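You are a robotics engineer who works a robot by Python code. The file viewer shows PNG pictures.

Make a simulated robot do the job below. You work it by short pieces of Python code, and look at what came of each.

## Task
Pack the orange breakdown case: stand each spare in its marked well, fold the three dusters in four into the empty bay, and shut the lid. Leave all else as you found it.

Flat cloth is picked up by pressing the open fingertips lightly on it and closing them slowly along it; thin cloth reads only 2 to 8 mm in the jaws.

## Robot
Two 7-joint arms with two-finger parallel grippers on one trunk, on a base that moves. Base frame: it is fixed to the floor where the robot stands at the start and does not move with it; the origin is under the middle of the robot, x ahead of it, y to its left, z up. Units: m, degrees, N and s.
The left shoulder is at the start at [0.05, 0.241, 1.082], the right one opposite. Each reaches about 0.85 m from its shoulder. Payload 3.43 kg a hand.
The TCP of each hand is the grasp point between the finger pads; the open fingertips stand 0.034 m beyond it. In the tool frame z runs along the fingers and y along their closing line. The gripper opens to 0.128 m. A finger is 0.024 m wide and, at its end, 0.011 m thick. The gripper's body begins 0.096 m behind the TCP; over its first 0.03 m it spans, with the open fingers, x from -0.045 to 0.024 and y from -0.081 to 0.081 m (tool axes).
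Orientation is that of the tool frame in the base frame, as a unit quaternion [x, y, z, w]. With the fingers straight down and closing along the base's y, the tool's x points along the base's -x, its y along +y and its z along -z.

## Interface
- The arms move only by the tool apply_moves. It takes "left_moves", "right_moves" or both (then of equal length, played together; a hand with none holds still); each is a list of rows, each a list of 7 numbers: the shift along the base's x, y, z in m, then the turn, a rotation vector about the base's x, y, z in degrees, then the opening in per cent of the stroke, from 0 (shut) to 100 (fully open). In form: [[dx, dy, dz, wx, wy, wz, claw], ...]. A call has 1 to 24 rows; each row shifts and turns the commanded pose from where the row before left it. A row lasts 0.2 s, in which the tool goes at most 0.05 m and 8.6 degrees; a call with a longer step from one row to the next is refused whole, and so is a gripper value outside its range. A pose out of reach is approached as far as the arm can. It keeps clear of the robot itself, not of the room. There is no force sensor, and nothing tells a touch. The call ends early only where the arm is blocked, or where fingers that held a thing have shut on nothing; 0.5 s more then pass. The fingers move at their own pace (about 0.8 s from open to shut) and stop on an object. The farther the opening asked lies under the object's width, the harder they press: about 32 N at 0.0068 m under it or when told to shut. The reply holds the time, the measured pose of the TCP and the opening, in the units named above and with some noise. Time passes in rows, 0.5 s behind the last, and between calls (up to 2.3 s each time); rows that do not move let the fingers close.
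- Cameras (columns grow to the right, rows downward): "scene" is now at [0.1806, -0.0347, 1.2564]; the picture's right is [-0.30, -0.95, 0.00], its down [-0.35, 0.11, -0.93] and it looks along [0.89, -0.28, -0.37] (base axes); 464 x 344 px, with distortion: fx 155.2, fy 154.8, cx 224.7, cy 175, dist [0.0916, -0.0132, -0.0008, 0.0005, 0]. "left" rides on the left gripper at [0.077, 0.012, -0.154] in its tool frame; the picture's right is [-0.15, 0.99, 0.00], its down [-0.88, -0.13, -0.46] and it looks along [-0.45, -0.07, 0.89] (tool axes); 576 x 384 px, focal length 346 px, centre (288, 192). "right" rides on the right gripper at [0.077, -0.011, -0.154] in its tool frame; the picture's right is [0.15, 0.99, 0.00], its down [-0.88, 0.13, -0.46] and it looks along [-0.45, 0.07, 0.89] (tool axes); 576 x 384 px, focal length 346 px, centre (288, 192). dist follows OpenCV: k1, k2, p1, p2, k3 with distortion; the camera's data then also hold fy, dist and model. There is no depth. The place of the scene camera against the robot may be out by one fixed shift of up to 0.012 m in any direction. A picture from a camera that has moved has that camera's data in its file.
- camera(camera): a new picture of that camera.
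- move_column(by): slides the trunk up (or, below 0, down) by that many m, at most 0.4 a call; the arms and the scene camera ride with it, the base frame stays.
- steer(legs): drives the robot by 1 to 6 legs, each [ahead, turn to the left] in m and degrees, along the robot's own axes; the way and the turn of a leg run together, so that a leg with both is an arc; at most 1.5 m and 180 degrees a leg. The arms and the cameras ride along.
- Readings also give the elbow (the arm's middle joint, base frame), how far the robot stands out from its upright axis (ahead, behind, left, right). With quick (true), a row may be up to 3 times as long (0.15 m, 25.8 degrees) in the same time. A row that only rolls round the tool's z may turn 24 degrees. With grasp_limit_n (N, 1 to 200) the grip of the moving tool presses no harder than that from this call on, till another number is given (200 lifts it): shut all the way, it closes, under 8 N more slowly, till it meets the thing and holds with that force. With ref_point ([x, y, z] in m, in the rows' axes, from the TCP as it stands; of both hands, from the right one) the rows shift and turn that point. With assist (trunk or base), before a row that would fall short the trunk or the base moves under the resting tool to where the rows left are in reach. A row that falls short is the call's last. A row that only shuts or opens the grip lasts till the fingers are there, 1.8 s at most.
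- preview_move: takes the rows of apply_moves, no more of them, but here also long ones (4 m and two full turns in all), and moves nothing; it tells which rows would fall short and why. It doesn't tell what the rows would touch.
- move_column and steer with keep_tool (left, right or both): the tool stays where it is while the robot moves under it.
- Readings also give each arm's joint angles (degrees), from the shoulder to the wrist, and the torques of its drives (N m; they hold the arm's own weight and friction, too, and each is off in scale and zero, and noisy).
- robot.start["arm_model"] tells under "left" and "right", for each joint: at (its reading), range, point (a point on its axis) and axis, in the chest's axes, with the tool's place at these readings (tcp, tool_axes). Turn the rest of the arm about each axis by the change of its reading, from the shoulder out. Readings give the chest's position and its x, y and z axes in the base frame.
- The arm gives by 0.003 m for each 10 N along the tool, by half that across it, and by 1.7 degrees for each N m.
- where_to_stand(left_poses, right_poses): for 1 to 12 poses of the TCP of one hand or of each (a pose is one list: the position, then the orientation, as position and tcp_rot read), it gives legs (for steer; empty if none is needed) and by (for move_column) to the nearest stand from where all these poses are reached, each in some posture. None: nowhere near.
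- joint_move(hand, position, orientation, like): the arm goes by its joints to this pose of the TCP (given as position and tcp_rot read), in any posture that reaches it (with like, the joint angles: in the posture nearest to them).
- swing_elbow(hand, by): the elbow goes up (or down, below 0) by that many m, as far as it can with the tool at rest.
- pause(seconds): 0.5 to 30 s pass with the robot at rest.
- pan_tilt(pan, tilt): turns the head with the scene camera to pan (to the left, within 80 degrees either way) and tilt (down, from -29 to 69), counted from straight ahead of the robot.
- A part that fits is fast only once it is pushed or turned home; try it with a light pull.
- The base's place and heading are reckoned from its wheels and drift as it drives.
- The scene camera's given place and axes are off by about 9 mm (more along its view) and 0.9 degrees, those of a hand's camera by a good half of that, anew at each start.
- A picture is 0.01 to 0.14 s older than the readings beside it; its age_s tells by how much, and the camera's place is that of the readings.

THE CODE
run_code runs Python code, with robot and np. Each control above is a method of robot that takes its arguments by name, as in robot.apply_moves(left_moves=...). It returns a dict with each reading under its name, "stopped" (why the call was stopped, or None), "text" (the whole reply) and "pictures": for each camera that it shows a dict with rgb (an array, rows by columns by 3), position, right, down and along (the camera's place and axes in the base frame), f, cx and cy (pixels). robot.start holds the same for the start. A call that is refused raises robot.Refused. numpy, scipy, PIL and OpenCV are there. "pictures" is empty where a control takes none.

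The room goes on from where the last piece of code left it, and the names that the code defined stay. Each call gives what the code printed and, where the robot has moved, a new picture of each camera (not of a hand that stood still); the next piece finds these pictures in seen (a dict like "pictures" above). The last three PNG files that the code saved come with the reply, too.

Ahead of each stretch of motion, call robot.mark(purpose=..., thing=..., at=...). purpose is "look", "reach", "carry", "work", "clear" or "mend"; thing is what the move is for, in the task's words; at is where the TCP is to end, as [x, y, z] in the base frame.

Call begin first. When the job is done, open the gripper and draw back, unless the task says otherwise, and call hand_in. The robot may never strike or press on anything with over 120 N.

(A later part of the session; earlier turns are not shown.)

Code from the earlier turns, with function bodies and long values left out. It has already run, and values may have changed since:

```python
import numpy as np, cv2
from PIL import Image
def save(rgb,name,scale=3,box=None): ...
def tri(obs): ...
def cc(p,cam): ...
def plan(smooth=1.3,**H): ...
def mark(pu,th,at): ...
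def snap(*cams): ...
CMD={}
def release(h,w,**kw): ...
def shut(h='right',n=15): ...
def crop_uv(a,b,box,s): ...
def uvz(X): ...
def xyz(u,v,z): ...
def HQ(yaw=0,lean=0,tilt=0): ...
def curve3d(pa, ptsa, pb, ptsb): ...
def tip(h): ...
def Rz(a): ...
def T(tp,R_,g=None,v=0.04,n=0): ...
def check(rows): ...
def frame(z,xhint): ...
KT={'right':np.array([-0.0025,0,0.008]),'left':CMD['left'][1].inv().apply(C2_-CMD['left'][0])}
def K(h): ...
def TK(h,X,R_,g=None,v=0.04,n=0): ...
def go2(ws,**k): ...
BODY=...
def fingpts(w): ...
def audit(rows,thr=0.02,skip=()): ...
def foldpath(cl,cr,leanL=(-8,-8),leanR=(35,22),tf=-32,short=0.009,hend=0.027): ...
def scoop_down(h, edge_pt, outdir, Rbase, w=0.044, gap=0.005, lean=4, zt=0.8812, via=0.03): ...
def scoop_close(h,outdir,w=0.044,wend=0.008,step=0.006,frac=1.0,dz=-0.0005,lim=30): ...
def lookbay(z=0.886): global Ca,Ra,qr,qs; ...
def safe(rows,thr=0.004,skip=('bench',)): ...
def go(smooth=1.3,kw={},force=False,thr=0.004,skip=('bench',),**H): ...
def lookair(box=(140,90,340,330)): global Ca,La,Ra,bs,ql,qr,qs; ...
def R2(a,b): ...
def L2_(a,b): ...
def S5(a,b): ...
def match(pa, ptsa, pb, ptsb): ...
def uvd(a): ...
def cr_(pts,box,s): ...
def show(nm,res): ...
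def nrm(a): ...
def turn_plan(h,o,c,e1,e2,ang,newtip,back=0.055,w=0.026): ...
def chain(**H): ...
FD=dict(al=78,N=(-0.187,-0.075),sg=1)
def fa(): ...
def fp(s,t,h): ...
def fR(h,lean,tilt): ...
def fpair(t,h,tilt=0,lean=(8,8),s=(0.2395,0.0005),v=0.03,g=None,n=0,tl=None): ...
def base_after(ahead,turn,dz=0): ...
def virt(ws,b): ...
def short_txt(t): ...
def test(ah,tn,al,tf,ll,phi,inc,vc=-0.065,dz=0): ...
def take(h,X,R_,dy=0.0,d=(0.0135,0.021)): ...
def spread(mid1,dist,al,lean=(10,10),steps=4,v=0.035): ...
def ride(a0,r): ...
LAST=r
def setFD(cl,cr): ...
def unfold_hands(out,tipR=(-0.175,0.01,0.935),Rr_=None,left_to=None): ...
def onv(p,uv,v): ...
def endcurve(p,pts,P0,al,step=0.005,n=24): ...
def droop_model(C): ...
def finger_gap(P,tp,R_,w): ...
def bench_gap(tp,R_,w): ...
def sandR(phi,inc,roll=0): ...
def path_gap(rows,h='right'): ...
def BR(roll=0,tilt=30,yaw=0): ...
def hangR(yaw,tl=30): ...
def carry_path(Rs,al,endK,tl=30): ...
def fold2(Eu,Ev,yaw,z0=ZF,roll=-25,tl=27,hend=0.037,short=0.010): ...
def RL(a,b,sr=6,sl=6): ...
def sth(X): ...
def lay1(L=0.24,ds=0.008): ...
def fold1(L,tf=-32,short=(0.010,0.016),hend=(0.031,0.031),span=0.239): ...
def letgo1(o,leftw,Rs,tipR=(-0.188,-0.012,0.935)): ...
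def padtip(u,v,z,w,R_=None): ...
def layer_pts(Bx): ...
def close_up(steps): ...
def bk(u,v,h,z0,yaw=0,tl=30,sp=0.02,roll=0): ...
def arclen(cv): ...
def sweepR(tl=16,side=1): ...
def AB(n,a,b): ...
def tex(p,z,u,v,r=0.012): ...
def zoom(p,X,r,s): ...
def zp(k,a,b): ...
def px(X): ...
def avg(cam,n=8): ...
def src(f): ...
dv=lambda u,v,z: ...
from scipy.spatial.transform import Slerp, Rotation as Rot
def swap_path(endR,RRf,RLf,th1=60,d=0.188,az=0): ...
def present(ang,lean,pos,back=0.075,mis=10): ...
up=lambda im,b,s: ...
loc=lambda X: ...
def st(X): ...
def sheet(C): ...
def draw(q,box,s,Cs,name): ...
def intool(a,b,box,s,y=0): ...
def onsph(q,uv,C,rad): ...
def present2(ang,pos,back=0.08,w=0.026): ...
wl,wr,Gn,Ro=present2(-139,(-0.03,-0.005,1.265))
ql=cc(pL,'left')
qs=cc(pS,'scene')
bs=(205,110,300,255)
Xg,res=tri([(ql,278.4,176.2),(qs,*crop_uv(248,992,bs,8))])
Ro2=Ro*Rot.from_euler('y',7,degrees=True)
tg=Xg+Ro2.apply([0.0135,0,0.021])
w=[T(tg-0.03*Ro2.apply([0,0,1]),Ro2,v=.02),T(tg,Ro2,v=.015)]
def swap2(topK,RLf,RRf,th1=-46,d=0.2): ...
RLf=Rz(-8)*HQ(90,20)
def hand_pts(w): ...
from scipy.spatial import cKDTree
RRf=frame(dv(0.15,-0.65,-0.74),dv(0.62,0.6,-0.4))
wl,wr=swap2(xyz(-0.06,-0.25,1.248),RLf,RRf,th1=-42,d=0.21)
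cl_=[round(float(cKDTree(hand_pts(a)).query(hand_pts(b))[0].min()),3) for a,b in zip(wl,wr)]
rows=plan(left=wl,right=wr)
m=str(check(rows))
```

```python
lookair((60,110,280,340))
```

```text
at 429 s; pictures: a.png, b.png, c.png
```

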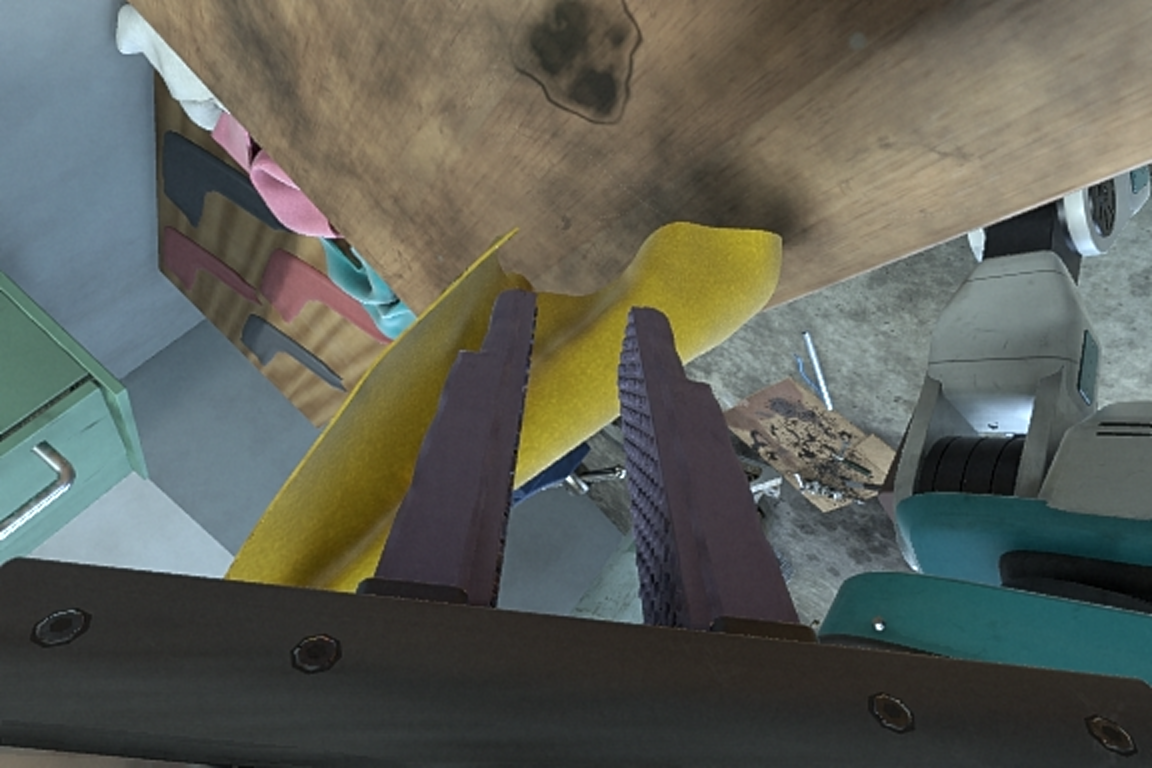

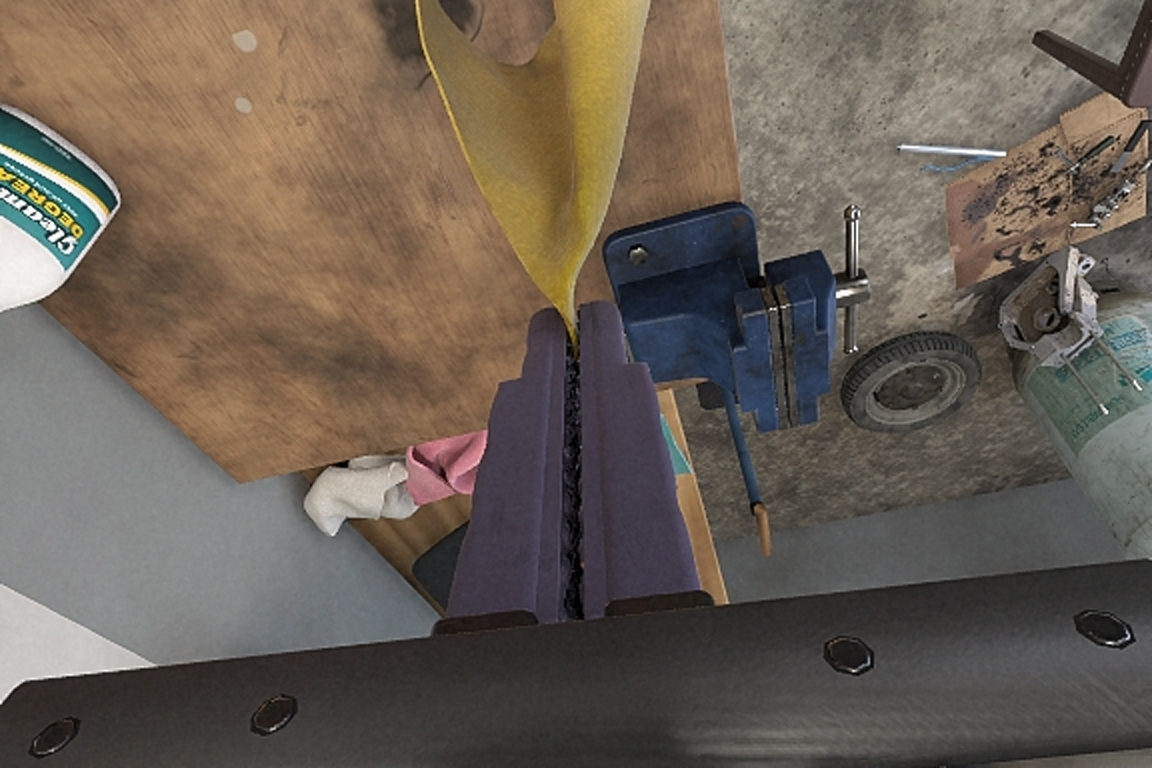

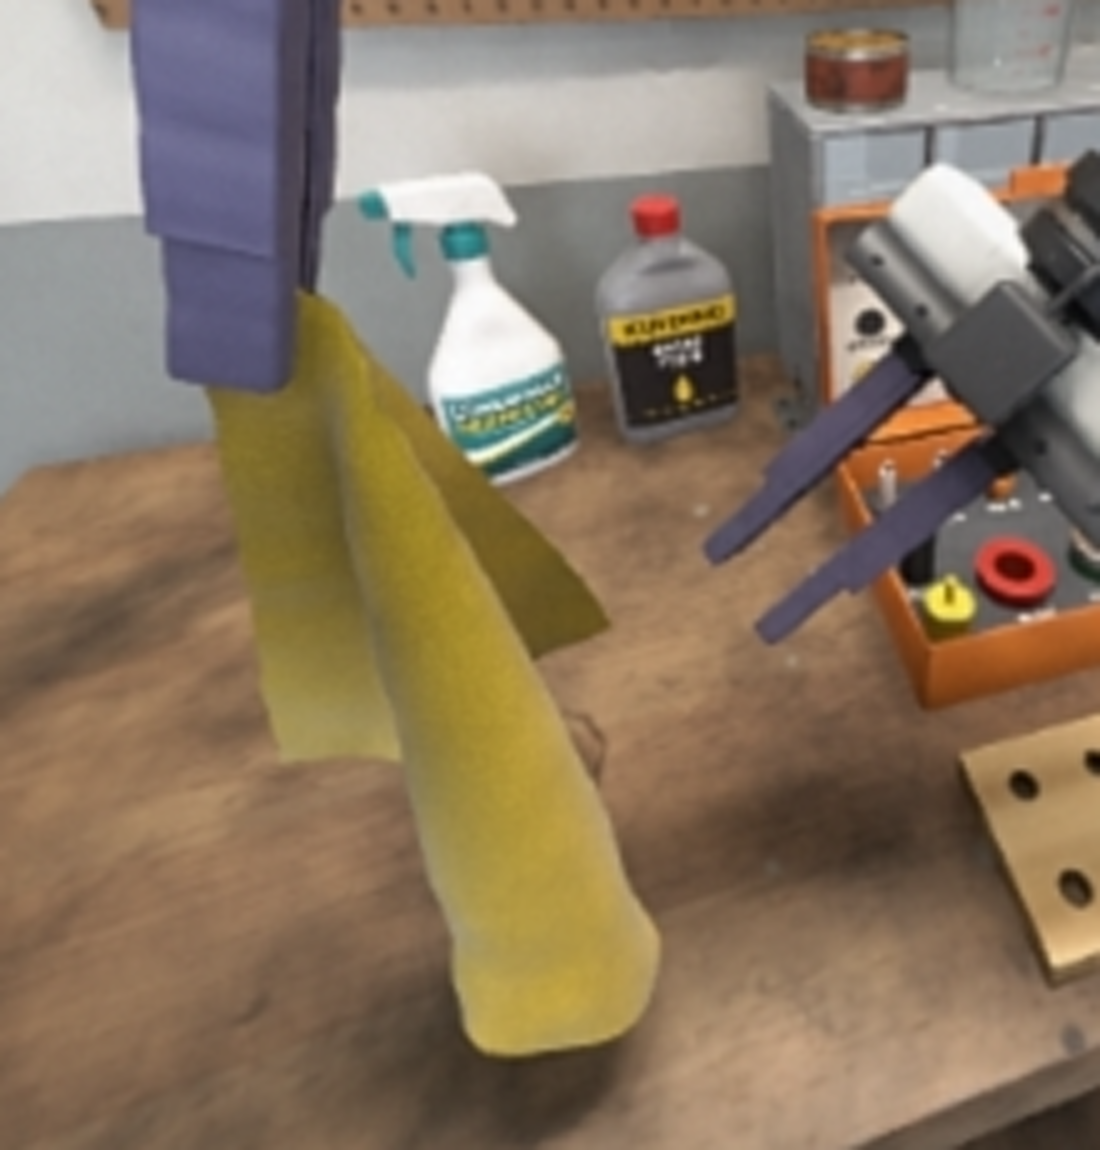

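```python
robot.pause(seconds=2)
A_,pR=avg('right',3); B_,pS=avg('scene',3); C_,pL=avg('left',2); qr=cc(pR,'right'); qs=cc(pS,'scene'); ql=cc(pL,'left')
bR=(150,90,330,240); bs=(110,160,210,270)
save(A_,'a.png',6,bR); save(B_,'b.png',9,bs); save(C_,'c.png',3,(170,0,370,200))
```

```text
at 434 s; pictures: scene, a.png, b.png, c.png
```

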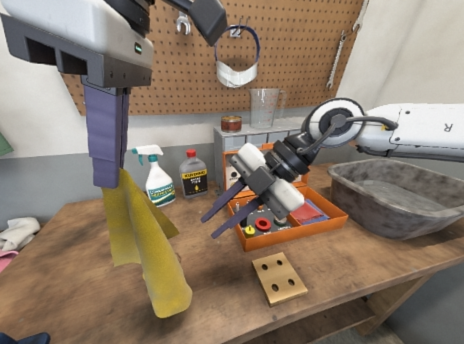

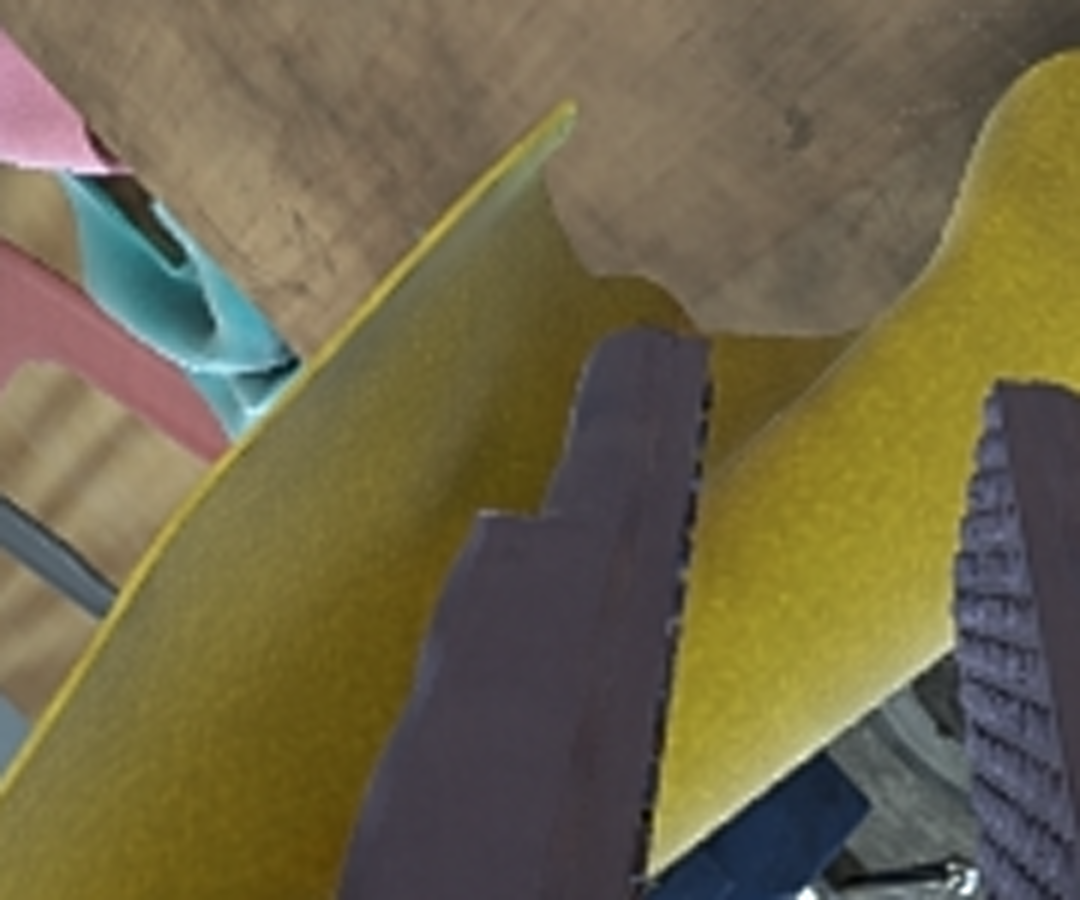

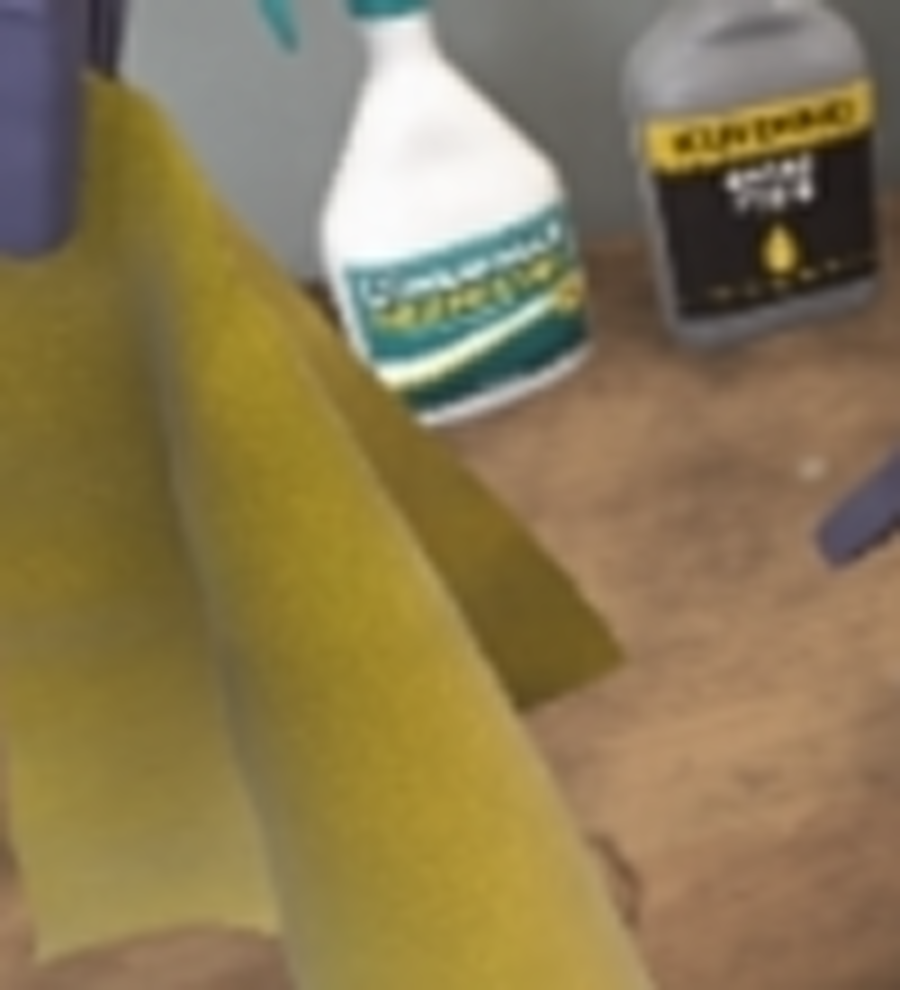

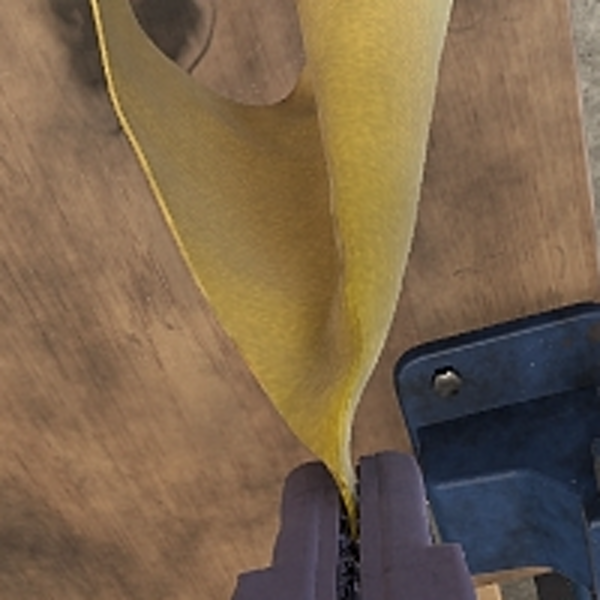

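```python
cC,res=tri([(qr,*crop_uv(572,103,bR,6)),(qs,*crop_uv(627,662,bs,9))]); print(np.round(uvz(cC),4),np.round(res,4),np.linalg.norm(cC-K('left')))
C=curve3d(qs,cr_([(627,662),(575,688),(522,710)],bs,9),qr,cr_([(572,103),(575,125),(545,175),(560,220),(590,275)],bR,6)); print(np.round([list(uvz(c[0]))+[c[1]] for c in C],4))
C=curve3d(qs,cr_([(627,662),(590,605),(540,545),(480,480),(400,400),(330,320)],bs,9),qr,cr_([(572,103),(500,165),(400,265),(300,375),(200,490),(130,585),(0,790)],bR,6)); print(np.round([list(uvz(c[0]))+[c[1]] for c in C],4))
C=curve3d(ql,cr_([(130,0),(145,35),(190,78),(240,103),(285,100)],(170,0,370,200),3),qr,cr_([(572,103),(575,125),(545,175),(560,220),(590,275),(640,277),(690,320)],bR,6)); print(np.round([list(uvz(c[0]))+[c[1]] for c in C],4))
```

```text
[-0.0096 -0.1763  1.0386] [0.0005 0.0005] 0.22769080601511324
[[-0.0253 -0.1741  1.0551  0.    ]
 [-0.0206 -0.1879  1.0454  0.    ]
 [-0.0129 -0.2025  1.0331  0.0003]]
[[-0.0096 -0.1763  1.0386  0.0005]
 [-0.0101 -0.1819  1.0614  0.0001]
 [-0.0132 -0.1896  1.0879  0.0001]
 [-0.018  -0.1978  1.1156  0.    ]
 [-0.0268 -0.2067  1.1475  0.0009]
 [-0.0217 -0.2158  1.1548  0.0112]]
[[-0.0135 -0.1934  1.0387  0.    ]
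 [-0.0088 -0.2096  1.0176  0.    ]
 [-0.0184 -0.2247  1.0219  0.    ]
 [-0.0297 -0.24    1.0137  0.    ]
 [-0.0431 -0.2482  1.0011  0.    ]]
at 434 s; pictures: none, as the robot has not moved
```

```python
e2=nrm(dv(-0.08,-0.96,-0.27)); e1=nrm(dv(-0.05,-0.26,0.96))
Ro=frame(e2,e1)
tg=cC+Ro.apply([0.0135,0,0.021-0.068])
w=[T(tg,Ro,v=.03)]
rows=plan(right=w); m=str(check(rows)); print(m,len(rows['right']),np.round(uvz(tg),3)); audit(rows,thr=0.06)
if 'every row' in m:
    mark('reach','yellow duster second corner',w[-1]['p'])
    go(right=w)
    A_,pR=avg('right',2); B_,pS=avg('scene',2); qr=cc(pR,'right'); qs=cc(pS,'scene')
    bR=(220,60,360,220); bs=(130,190,230,270)
    save(A_,'a.png',6,bR); save(B_,'b.png',10,bs)
```

```text
every row is in reach 20 [-0.007 -0.135  1.064]
right 20 {}
right t 438.1 N 20 [0.6477 0.2022 1.0724] err [ 1.5 -0.5 -1. ] w 0.0256 q [64.7, 25.7, -57.8, 75.9, -48.9, 72.7, -72.2] cz 1.1918
at 438 s; pictures: scene, right, a.png, b.png
```

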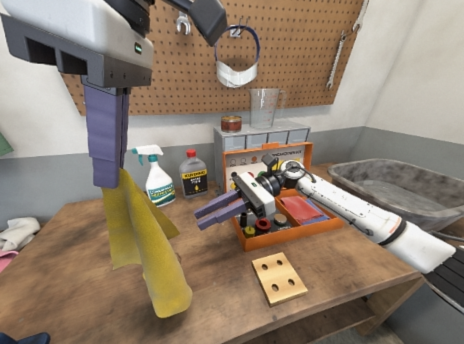

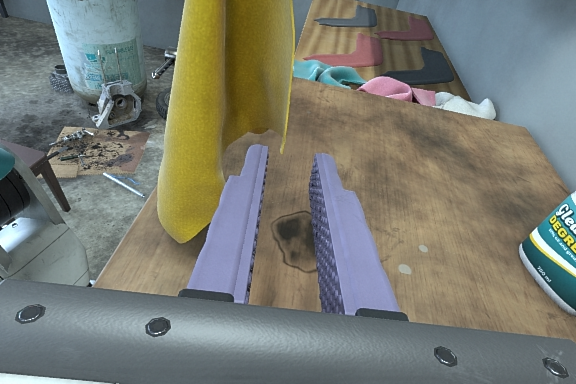

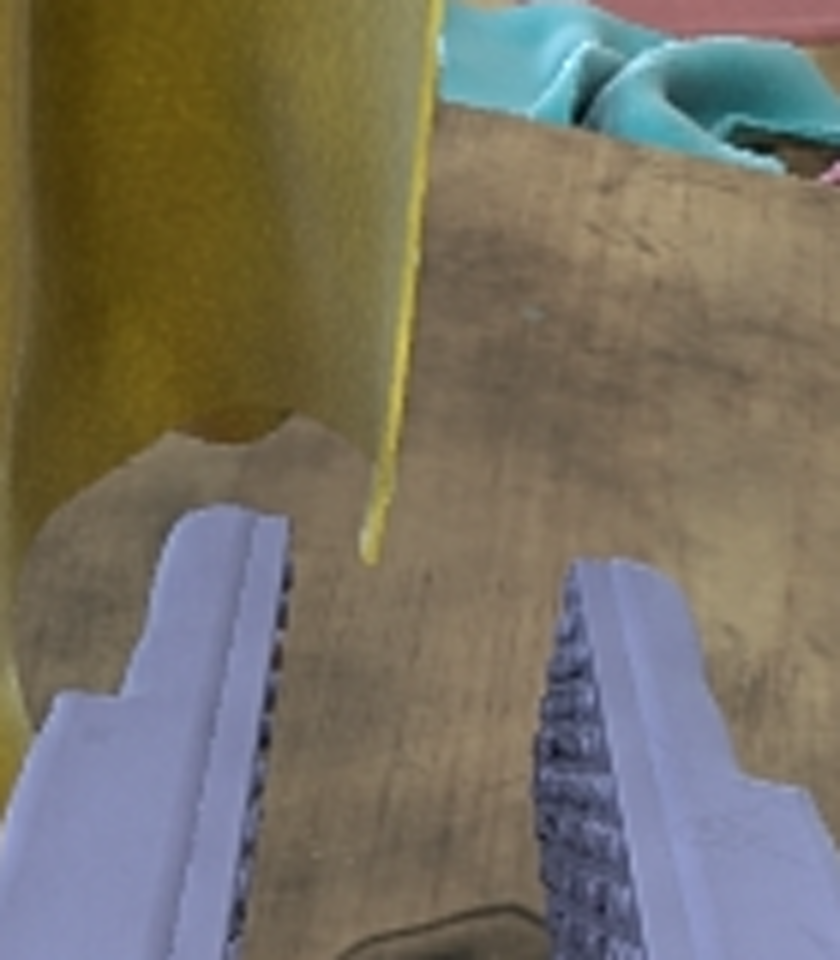

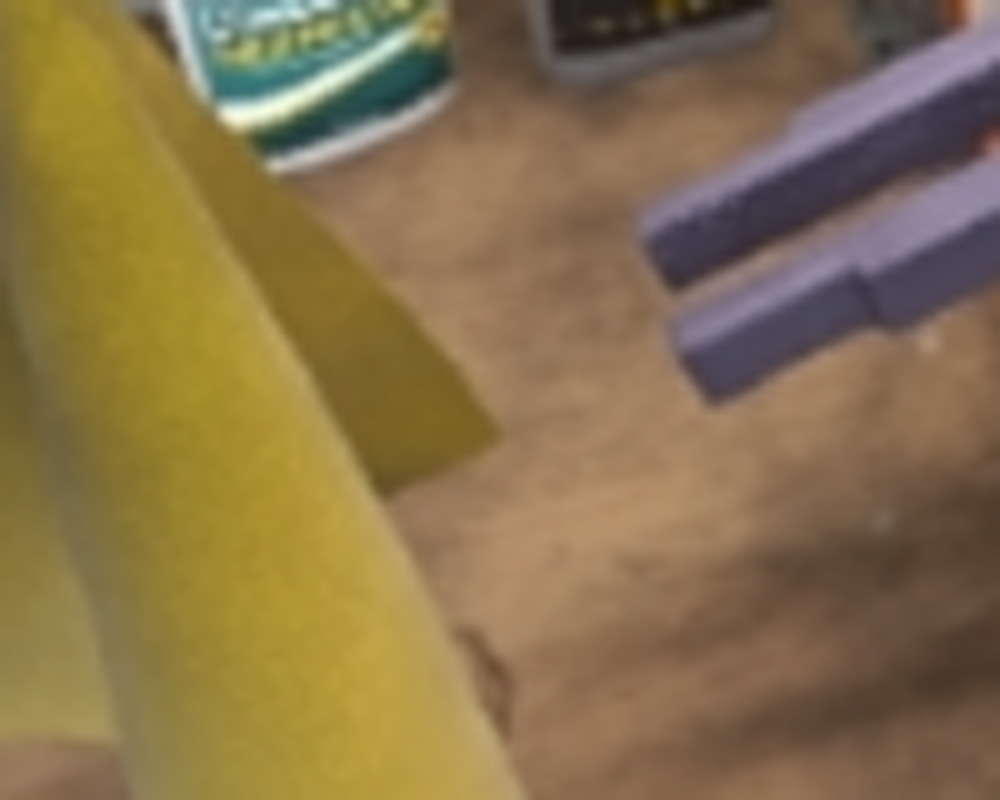

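```python
X,res=tri([(qr,*crop_uv(369,562,bR,6)),(qs,*crop_uv(502,437,bs,10))]); print(np.round(uvz(X),4),np.round(res,4),np.round(Ro.inv().apply(X-tip('right')),4))
mark('reach','yellow duster second corner',X+Ro.apply([0.0135,0,-0.013]))
take('right',X,Ro); print(KT, np.round(uvz(np.array(LAST['right_elbow'])),3))
```

```text
[-0.0116 -0.1754  1.041 ] [0.0014 0.0014] [-0.0112 -0.002   0.0456]
right t 439.5 N 5 [0.647  0.2681 1.0563] err [ 2.   0.6 -1.2] w 0.0256 q [64.2, 20.5, -62.3, 78.6, -51.6, 64.1, -69.9] cz 1.1914
right t 440.3 N 1 [0.6472 0.2675 1.0561] err [ 2.2  0.  -1.4] w 0.0019 q [64.2, 20.5, -62.3, 78.6, -51.6, 64.2, -70.0] cz 1.1914
{'right': array([-0.0135,  0.    ,  0.013 ]), 'left': array([-0.0135,  0.    ,  0.013 ])} [-0.24   0.219  1.07 ]
at 440 s; pictures: scene, right
```

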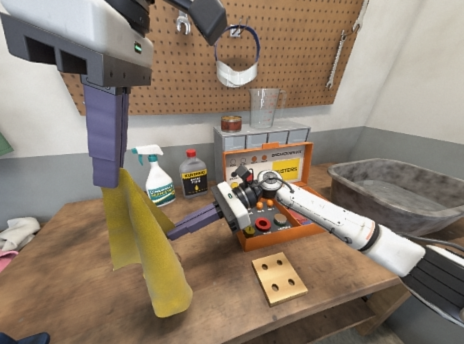

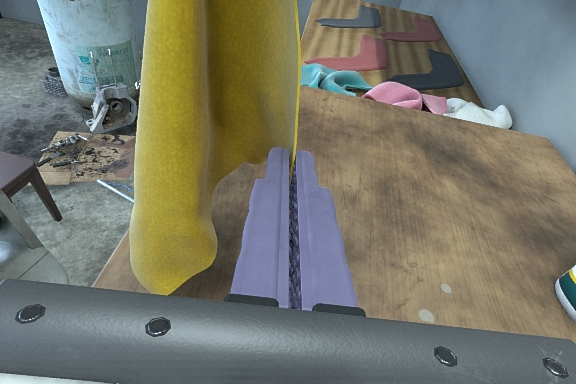

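```python
def axes():
    a=np.radians(FD['al']); return dv(np.sin(a),-np.cos(a),0),dv(np.cos(a),np.sin(a),0)
def fR2(h,tilt,lean):
    es,et=axes(); xd=-es if h=='left' else es; l=np.radians(lean); dn=np.array([0,0,-1.])
    R_=frame(dn*np.cos(l)+xd*np.sin(l),xd)
    return Rot.from_rotvec(np.radians(-tilt)*np.cross(dn,-et))*R_
def pair2(sl_,sr_,tl_,tr_,hl,hr,tilt,lean,v):
    return (TK('left',fp(sl_,tl_,hl),fR2('left',tilt[0],lean[0]),v=v),TK('right',fp(sr_,tr_,hr),fR2('right',tilt[1],lean[1]),v=v))
def lay2(L,lean,ds=0.0):
    a,b=0.12+ds+L/2,0.12+ds-L/2
    return [pair2(a,b,t,t,h,h,(ti,ti),lean,v) for t,h,ti,v in ((0.066,0.26,0,0.016),(0.055,0.243,0,0.014),(0.015,0.224,0,0.018),(-0.083,0.118,-3,0.02))]
def fold1b(L,tf,lean,short,hend,span=0.24):
    a,b=L/2+span/2,L/2-span/2; ws=[]
    for du,h,f in ((-0.112,0.112,0.15),(-0.065,0.094,0.5),(-0.028,0.06,0.85)):
        ws.append(pair2(a,b,0.06+du-f*(short[0]-0.01),0.06+du-f*(short[1]-0.01),h+f*(hend[0]-0.031),h+f*(hend[1]-0.031),(tf[0]*f,tf[1]*f),lean,0.02))
    ws.append(pair2(a,b,0.06-short[0],0.06-short[1],hend[0],hend[1],tf,lean,0.014))
    o=pair2(a,b,0.06-short[0]+0.022,0.06-short[1]+0.022,hend[0]+0.026,hend[1]+0.026,(tf[0]+1,tf[1]+1),lean,0.018)
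    return ws,o
for al,N in ((64,(-0.183,-0.064)),(60,(-0.183,-0.064)),(62,(-0.183,-0.08))):
  FD.update(sg=1,al=al,N=N)
  for lean,tf in (((10,10),(-32,-32)),((4,12),(-27,-32)),((0,14),(-24,-32)),((-4,16),(-22,-32))):
    wl,wr=spread(fp(0.12,0.053,0.285),0.236,al,lean=lean)
    ws=lay2(0.241,lean); wf,o=fold1b(0.238,tf,lean,(0.015,0.015),(0.031,0.031))
    allw=ws+wf+[o]
    m=str(chain(left=wl+[w[0] for w in allw],right=wr+[w[1] for w in allw]))
    gap=min(float(cKDTree(hand_pts(a)).query(hand_pts(b))[0].min()) for a,b in allw)
    print(al,N,lean,tf,round(gap,3),m[:150])
```

```text
64 (-0.183, -0.064) (10, 10) (-32, -32) 0.04 left hand would fall short: row 12, 13 (row 12: joint 6 at its end (1 is at the shoulder); short by 0.025 m and 3.0 degrees; no clear posture reaches 
64 (-0.183, -0.064) (4, 12) (-27, -32) 0.032 left hand would fall short: row 13 (row 13: the arm would meet the robot's body; short by 0.03 m and 1.0 degrees; no clear posture reaches the last po
64 (-0.183, -0.064) (0, 14) (-24, -32) 0.024 every row is in reach
64 (-0.183, -0.064) (-4, 16) (-22, -32) 0.02 every row is in reach
60 (-0.183, -0.064) (10, 10) (-32, -32) 0.04 left hand would fall short: row 12, 13 (row 12: joint 3 at its end (1 is at the shoulder); short by 0.013 m and 2.0 degrees; no clear posture reaches 
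60 (-0.183, -0.064) (4, 12) (-27, -32) 0.032 every row is in reach
60 (-0.183, -0.064) (0, 14) (-24, -32) 0.024 every row is in reach
60 (-0.183, -0.064) (-4, 16) (-22, -32) 0.02 every row is in reach
62 (-0.183, -0.08) (10, 10) (-32, -32) 0.04 left hand would fall short: row 12, 13 (row 12: joint 6 at its end (1 is at the shoulder); short by 0.01 m and 1.0 degrees; no clear posture reaches t
62 (-0.183, -0.08) (4, 12) (-27, -32) 0.032 every row is in reach
62 (-0.183, -0.08) (0, 14) (-24, -32) 0.024 every row is in reach
62 (-0.183, -0.08) (-4, 16) (-22, -32) 0.02 every row is in reach
at 440 s; pictures: scene
```

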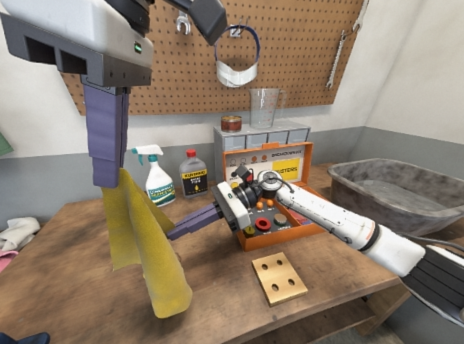

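```python
FD.update(sg=1,al=65,N=(-0.183,-0.070)); LEAN=(2,15)
wl,wr=spread(fp(0.118,0.055,0.285),0.236,65,lean=LEAN,steps=5)
for a,b in zip(wl,wr):
    kl=a['p']+a['R'].apply(KT['left']); kr=b['p']+b['R'].apply(KT['right'])
    print(np.round(uvz(kl),3),np.round(uvz(kr),3),round(np.linalg.norm(kl-kr),4),round(float(cKDTree(hand_pts(a)).query(hand_pts(b))[0].min()),3))
print(np.degrees((wl[-1]['R']*fR2('left',0,LEAN[0]).inv()).magnitude()),np.degrees((wr[-1]['R']*fR2('right',0,LEAN[1]).inv()).magnitude()))
ws=lay2(0.241,LEAN,ds=-0.002)
print(chain(left=wl+[w[0] for w in ws],right=wr+[w[1] for w in ws]))
rows=plan(left=wl,right=wr); m=str(check(rows)); print(m); audit(rows,thr=0.05)
if 'every row' in m:
    mark('work','yellow duster: spread',wl[-1]['p'])
    go(left=wl,right=wr)
    lookair((60,110,300,330))
```

```text
[-0.03  -0.235  1.247] [-0.048 -0.133  1.05 ] 0.2227 0.119
[-0.001 -0.215  1.237] [-0.084 -0.097  1.068] 0.2219 0.091
[ 0.024 -0.189  1.219] [-0.116 -0.065  1.094] 0.2241 0.065
[ 0.043 -0.157  1.195] [-0.142 -0.04   1.127] 0.2292 0.042
[ 0.054 -0.12   1.165] [-0.16  -0.02   1.165] 0.236 0.03
1.061417931244412e-14 1.0722055980223899e-14
every row is in reach
every row is in reach
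left 13 {}
right 13 {}
left t 443.5 N 13 [0.6932 0.211  1.1805] err [-0.1  0.6  2. ] w 0.0019 q [124.5, 8.0, -108.4, 57.5, -52.9, 98.2, -94.9] cz 1.1915
right t 443.5 N 13 [0.4942 0.1391 1.1805] err [ 2.1 -0.5 -0.6] w 0.0019 q [120.4, 34.8, -78.9, 115.5, -65.4, 93.1, 47.8] cz 1.1915
at 444 s; pictures: scene, right, left, a.png, b.png, c.png
```

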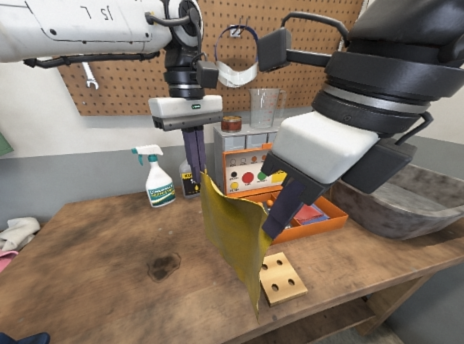

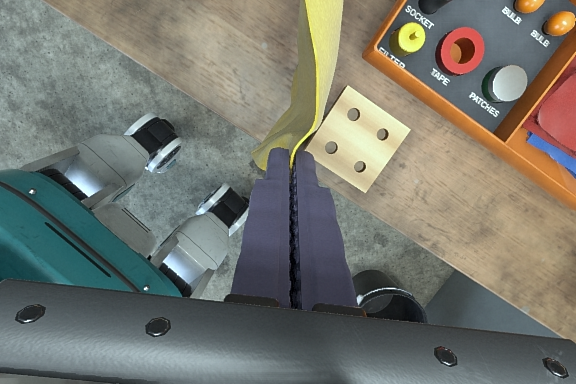

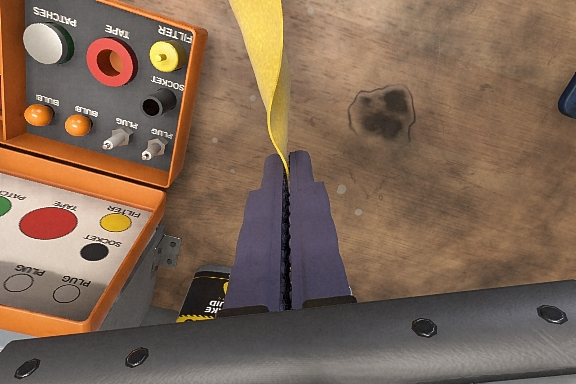

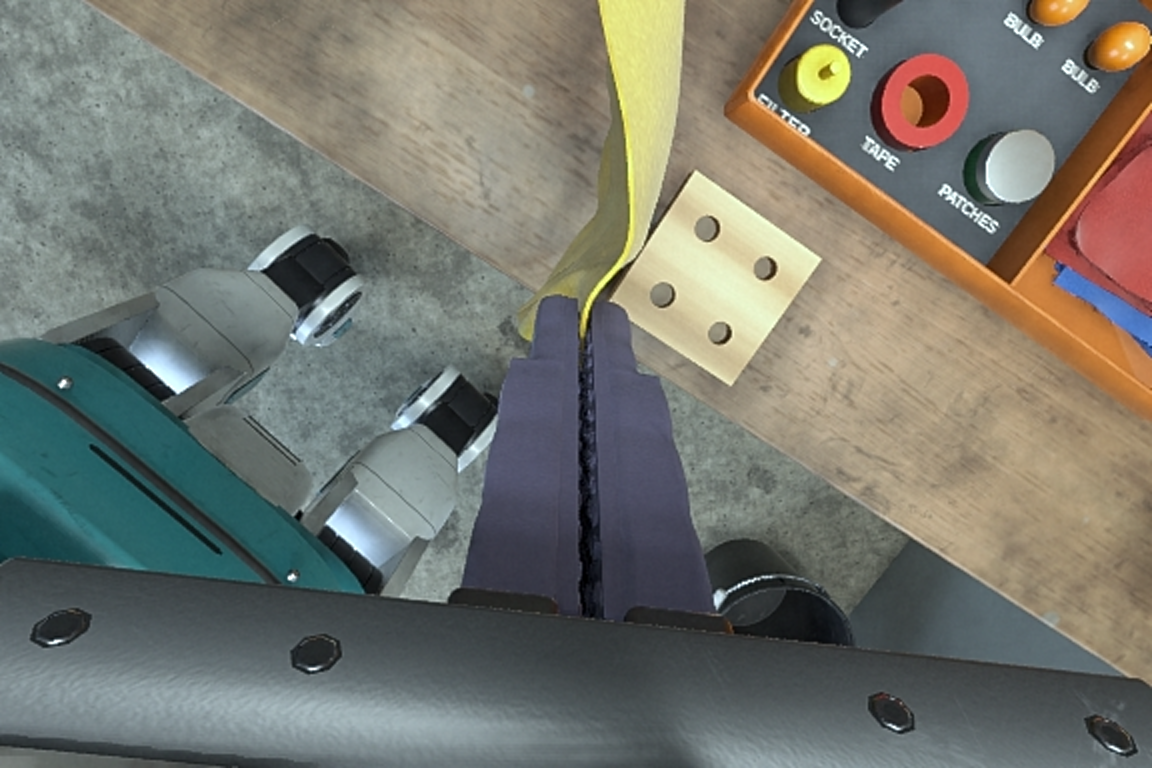

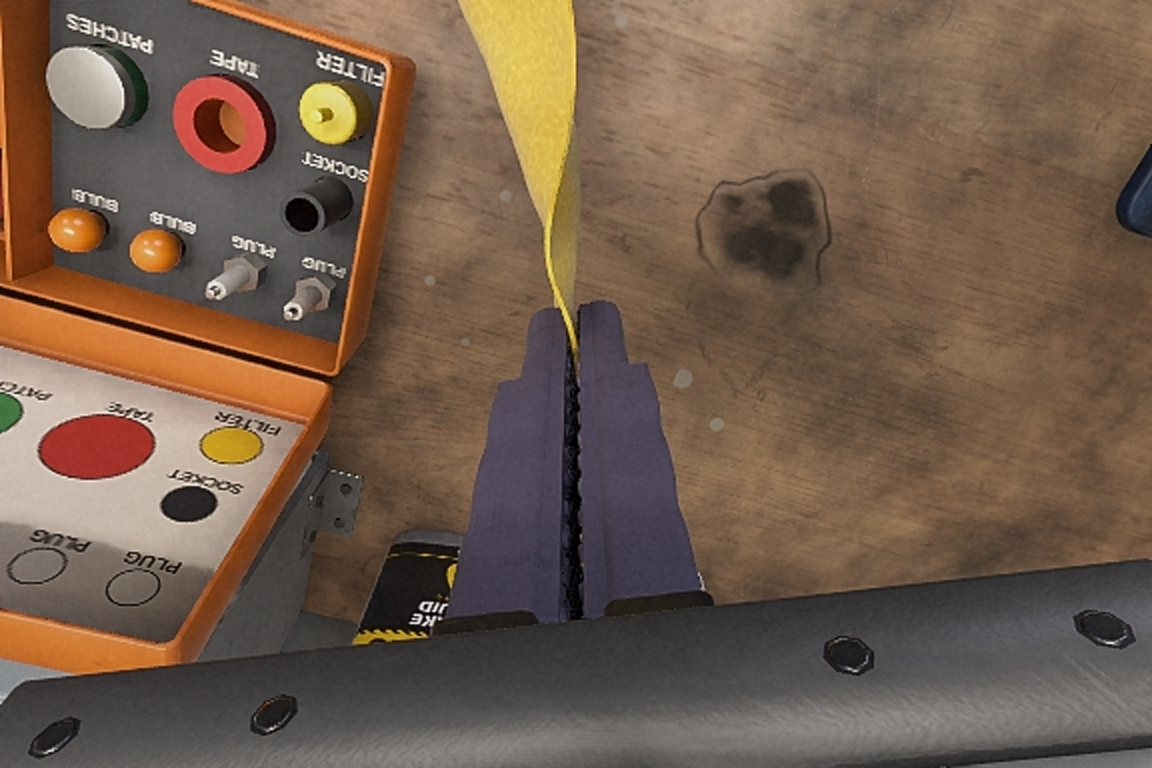

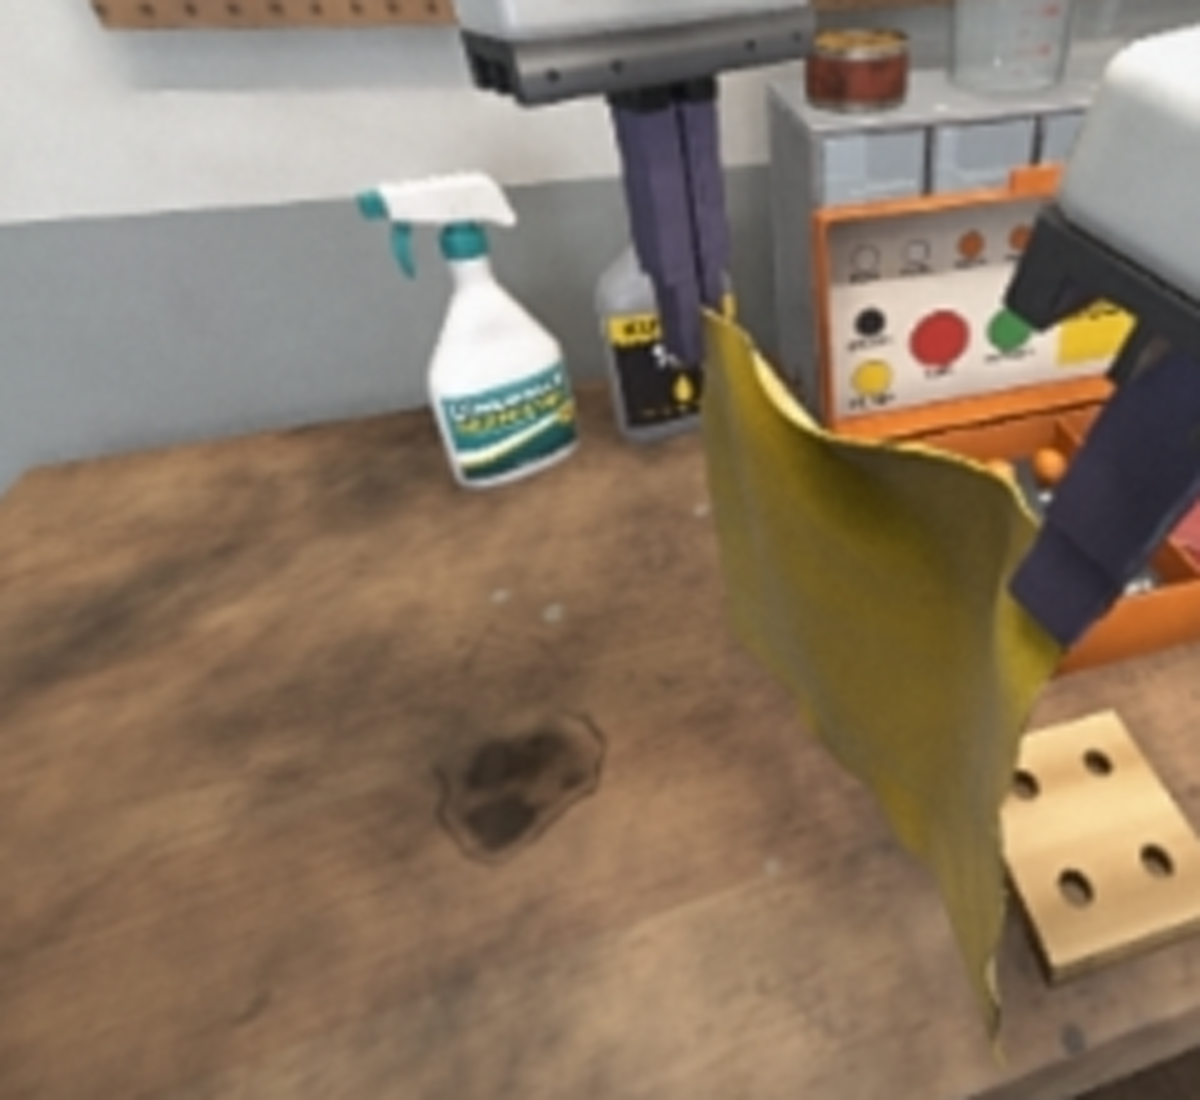

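```python
A_,pL=avg('left',3); B_,pR=avg('right',3); C_,pS=avg('scene',3)
ql=cc(pL,'left'); qr=cc(pR,'right'); qs=cc(pS,'scene')
b1=(265,130,315,205)
Image.fromarray(np.hstack([up(A_,b1,11),up(B_,b1,11)])).save('a.png')
kl,kr=K('left'),K('right'); ex=nrm(kr-kl); ey=np.cross([0,0,1],ex)
bs=(60,110,300,330)
sp=cr_([(705,310),(735,322),(752,345),(762,390),(790,420),(840,442),(910,448),(970,462),(1010,482),(1025,510),(1040,522)],bs,5)
Cl=curve3d(ql,[(a/2,b/2) for a,b in ((570,330),(550,275),(548,225),(562,160),(574,100),(574,10))],qs,sp)
Cr=curve3d(qr,[(a/2,b/2) for a,b in ((584,325),(600,285),(630,245),(630,170),(615,80),(602,5))],qs,sp)
P=np.array([loc(c[0]) for c in Cl+Cr[::-1]]); print(P, [round(c[1],4) for c in Cl+Cr[::-1]])
Pall=np.vstack([[0,0,kl[2]],P,[np.linalg.norm(kr-kl),0,kr[2]]]); print(np.linalg.norm(np.diff(Pall,axis=0),axis=1).sum())
Xb,res=tri([(qr,520/2,335/2),(qs,*crop_uv(1000,1060,bs,5))]); print(st(Xb),np.round(uvz(Xb),3),res)
save(B_,'b.png',5,(200,0,380,200))
```

```text
[[ 0.0286 -0.0005  1.1741]
 [ 0.0434  0.0021  1.1744]
 [ 0.0552  0.0009  1.1731]
 [ 0.0696 -0.0048  1.1752]
 [ 0.0809 -0.009   1.1607]
 [ 0.0996 -0.0116  1.1595]
 [ 0.1279 -0.0029  1.1574]
 [ 0.1464  0.0029  1.1636]
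 [ 0.1677  0.0096  1.1678]
 [ 0.186   0.0124  1.1694]
 [ 0.1969  0.0059  1.1729]
 [ 0.2077  0.0034  1.1708]] [0.0001, 0.0001, 0.0, 0.0, 0.0, 0.0, 0.0001, 0.0001, 0.0001, 0.0, 0.0, 0.0002]
0.25525626322497513
[-0.0086  0.0324  0.0596] [-0.177 -0.037  0.94 ] [0.005621396286756119, 0.005621396286756089]
at 446 s; pictures: a.png, b.png
```

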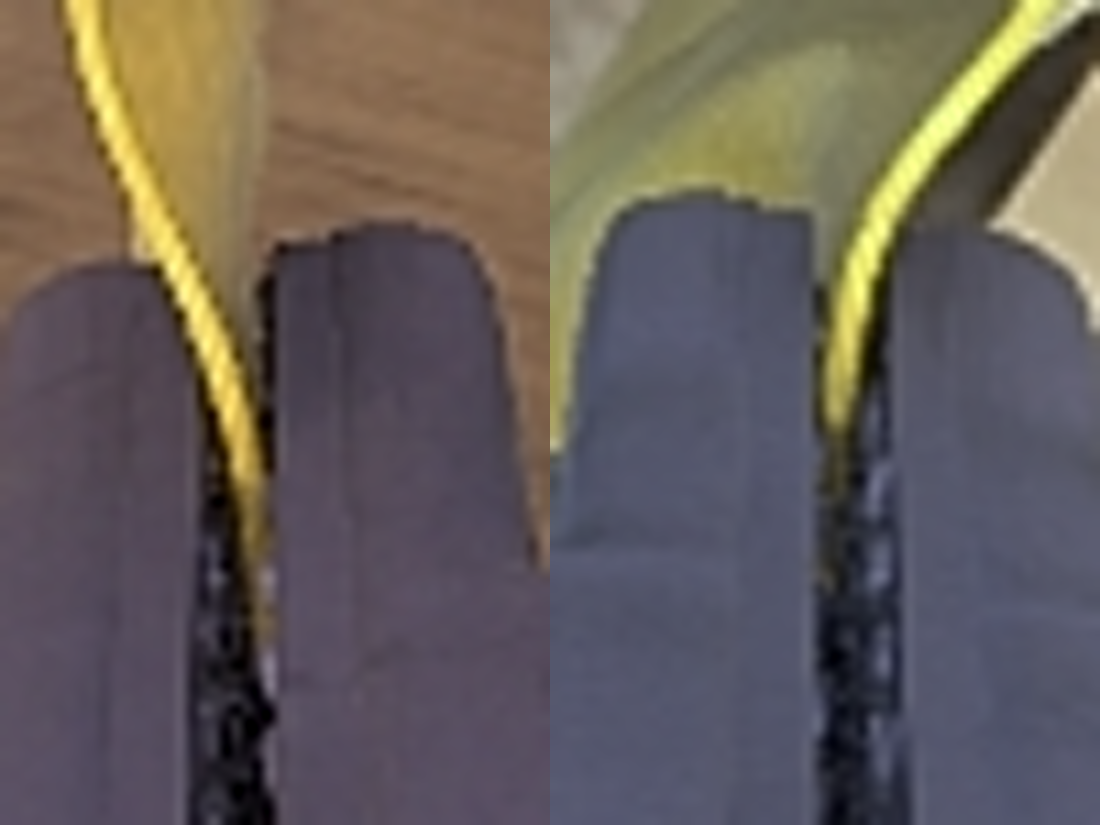

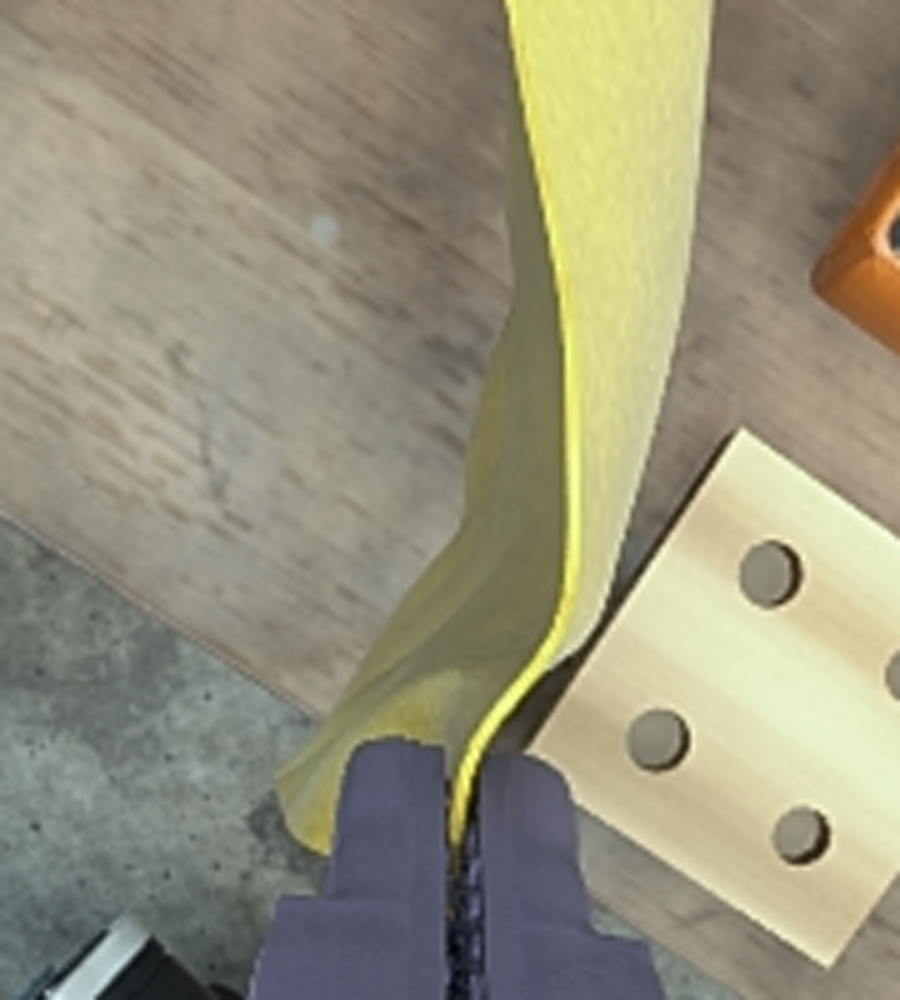

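```python
KT['left']=np.array([-0.0135,0,0.010]); KT['right']=np.array([-0.0135,0,0.0125])
LEAN=(3,9); ws=lay2(0.244,LEAN,ds=-0.001)
print([round(float(cKDTree(hand_pts(a)).query(hand_pts(b))[0].min()),3) for a,b in ws])
rows=plan(left=[w[0] for w in ws],right=[w[1] for w in ws]); m=str(check(rows)); print(m); audit(rows,thr=0.04)
if 'every row' in m:
    mark('work','yellow duster: lay the lower half',ws[-1][0]['p'])
    go2(ws[:1])
    Ra,La,Ca=snap('right','left','scene'); qr=cc(Ra,'right'); ql=cc(La,'left'); qs=cc(Ca,'scene')
    Image.fromarray(np.hstack([up(La['rgb'],(200,0,380,220),3),up(Ra['rgb'],(200,0,380,220),3)])).save('a.png'); save(Ca['rgb'],'b.png',5,(150,150,330,344))
```

```text
[0.025, 0.025, 0.025, 0.025]
every row is in reach
left 15 {}
right 15 {}
left t 448.0 N 4 [0.7024 0.2024 1.1531] err [0.7 0.7 2.4] w 0.0019 q [120.9, 6.7, -108.8, 55.5, -53.8, 96.6, -96.1] cz 1.1915
right t 448.0 N 4 [0.497  0.1289 1.1527] err [ 2.5  0.1 -1.8] w 0.0019 q [117.5, 33.7, -81.8, 113.9, -65.7, 94.9, 46.0] cz 1.1915
at 448 s; pictures: scene, right, left, a.png, b.png
```

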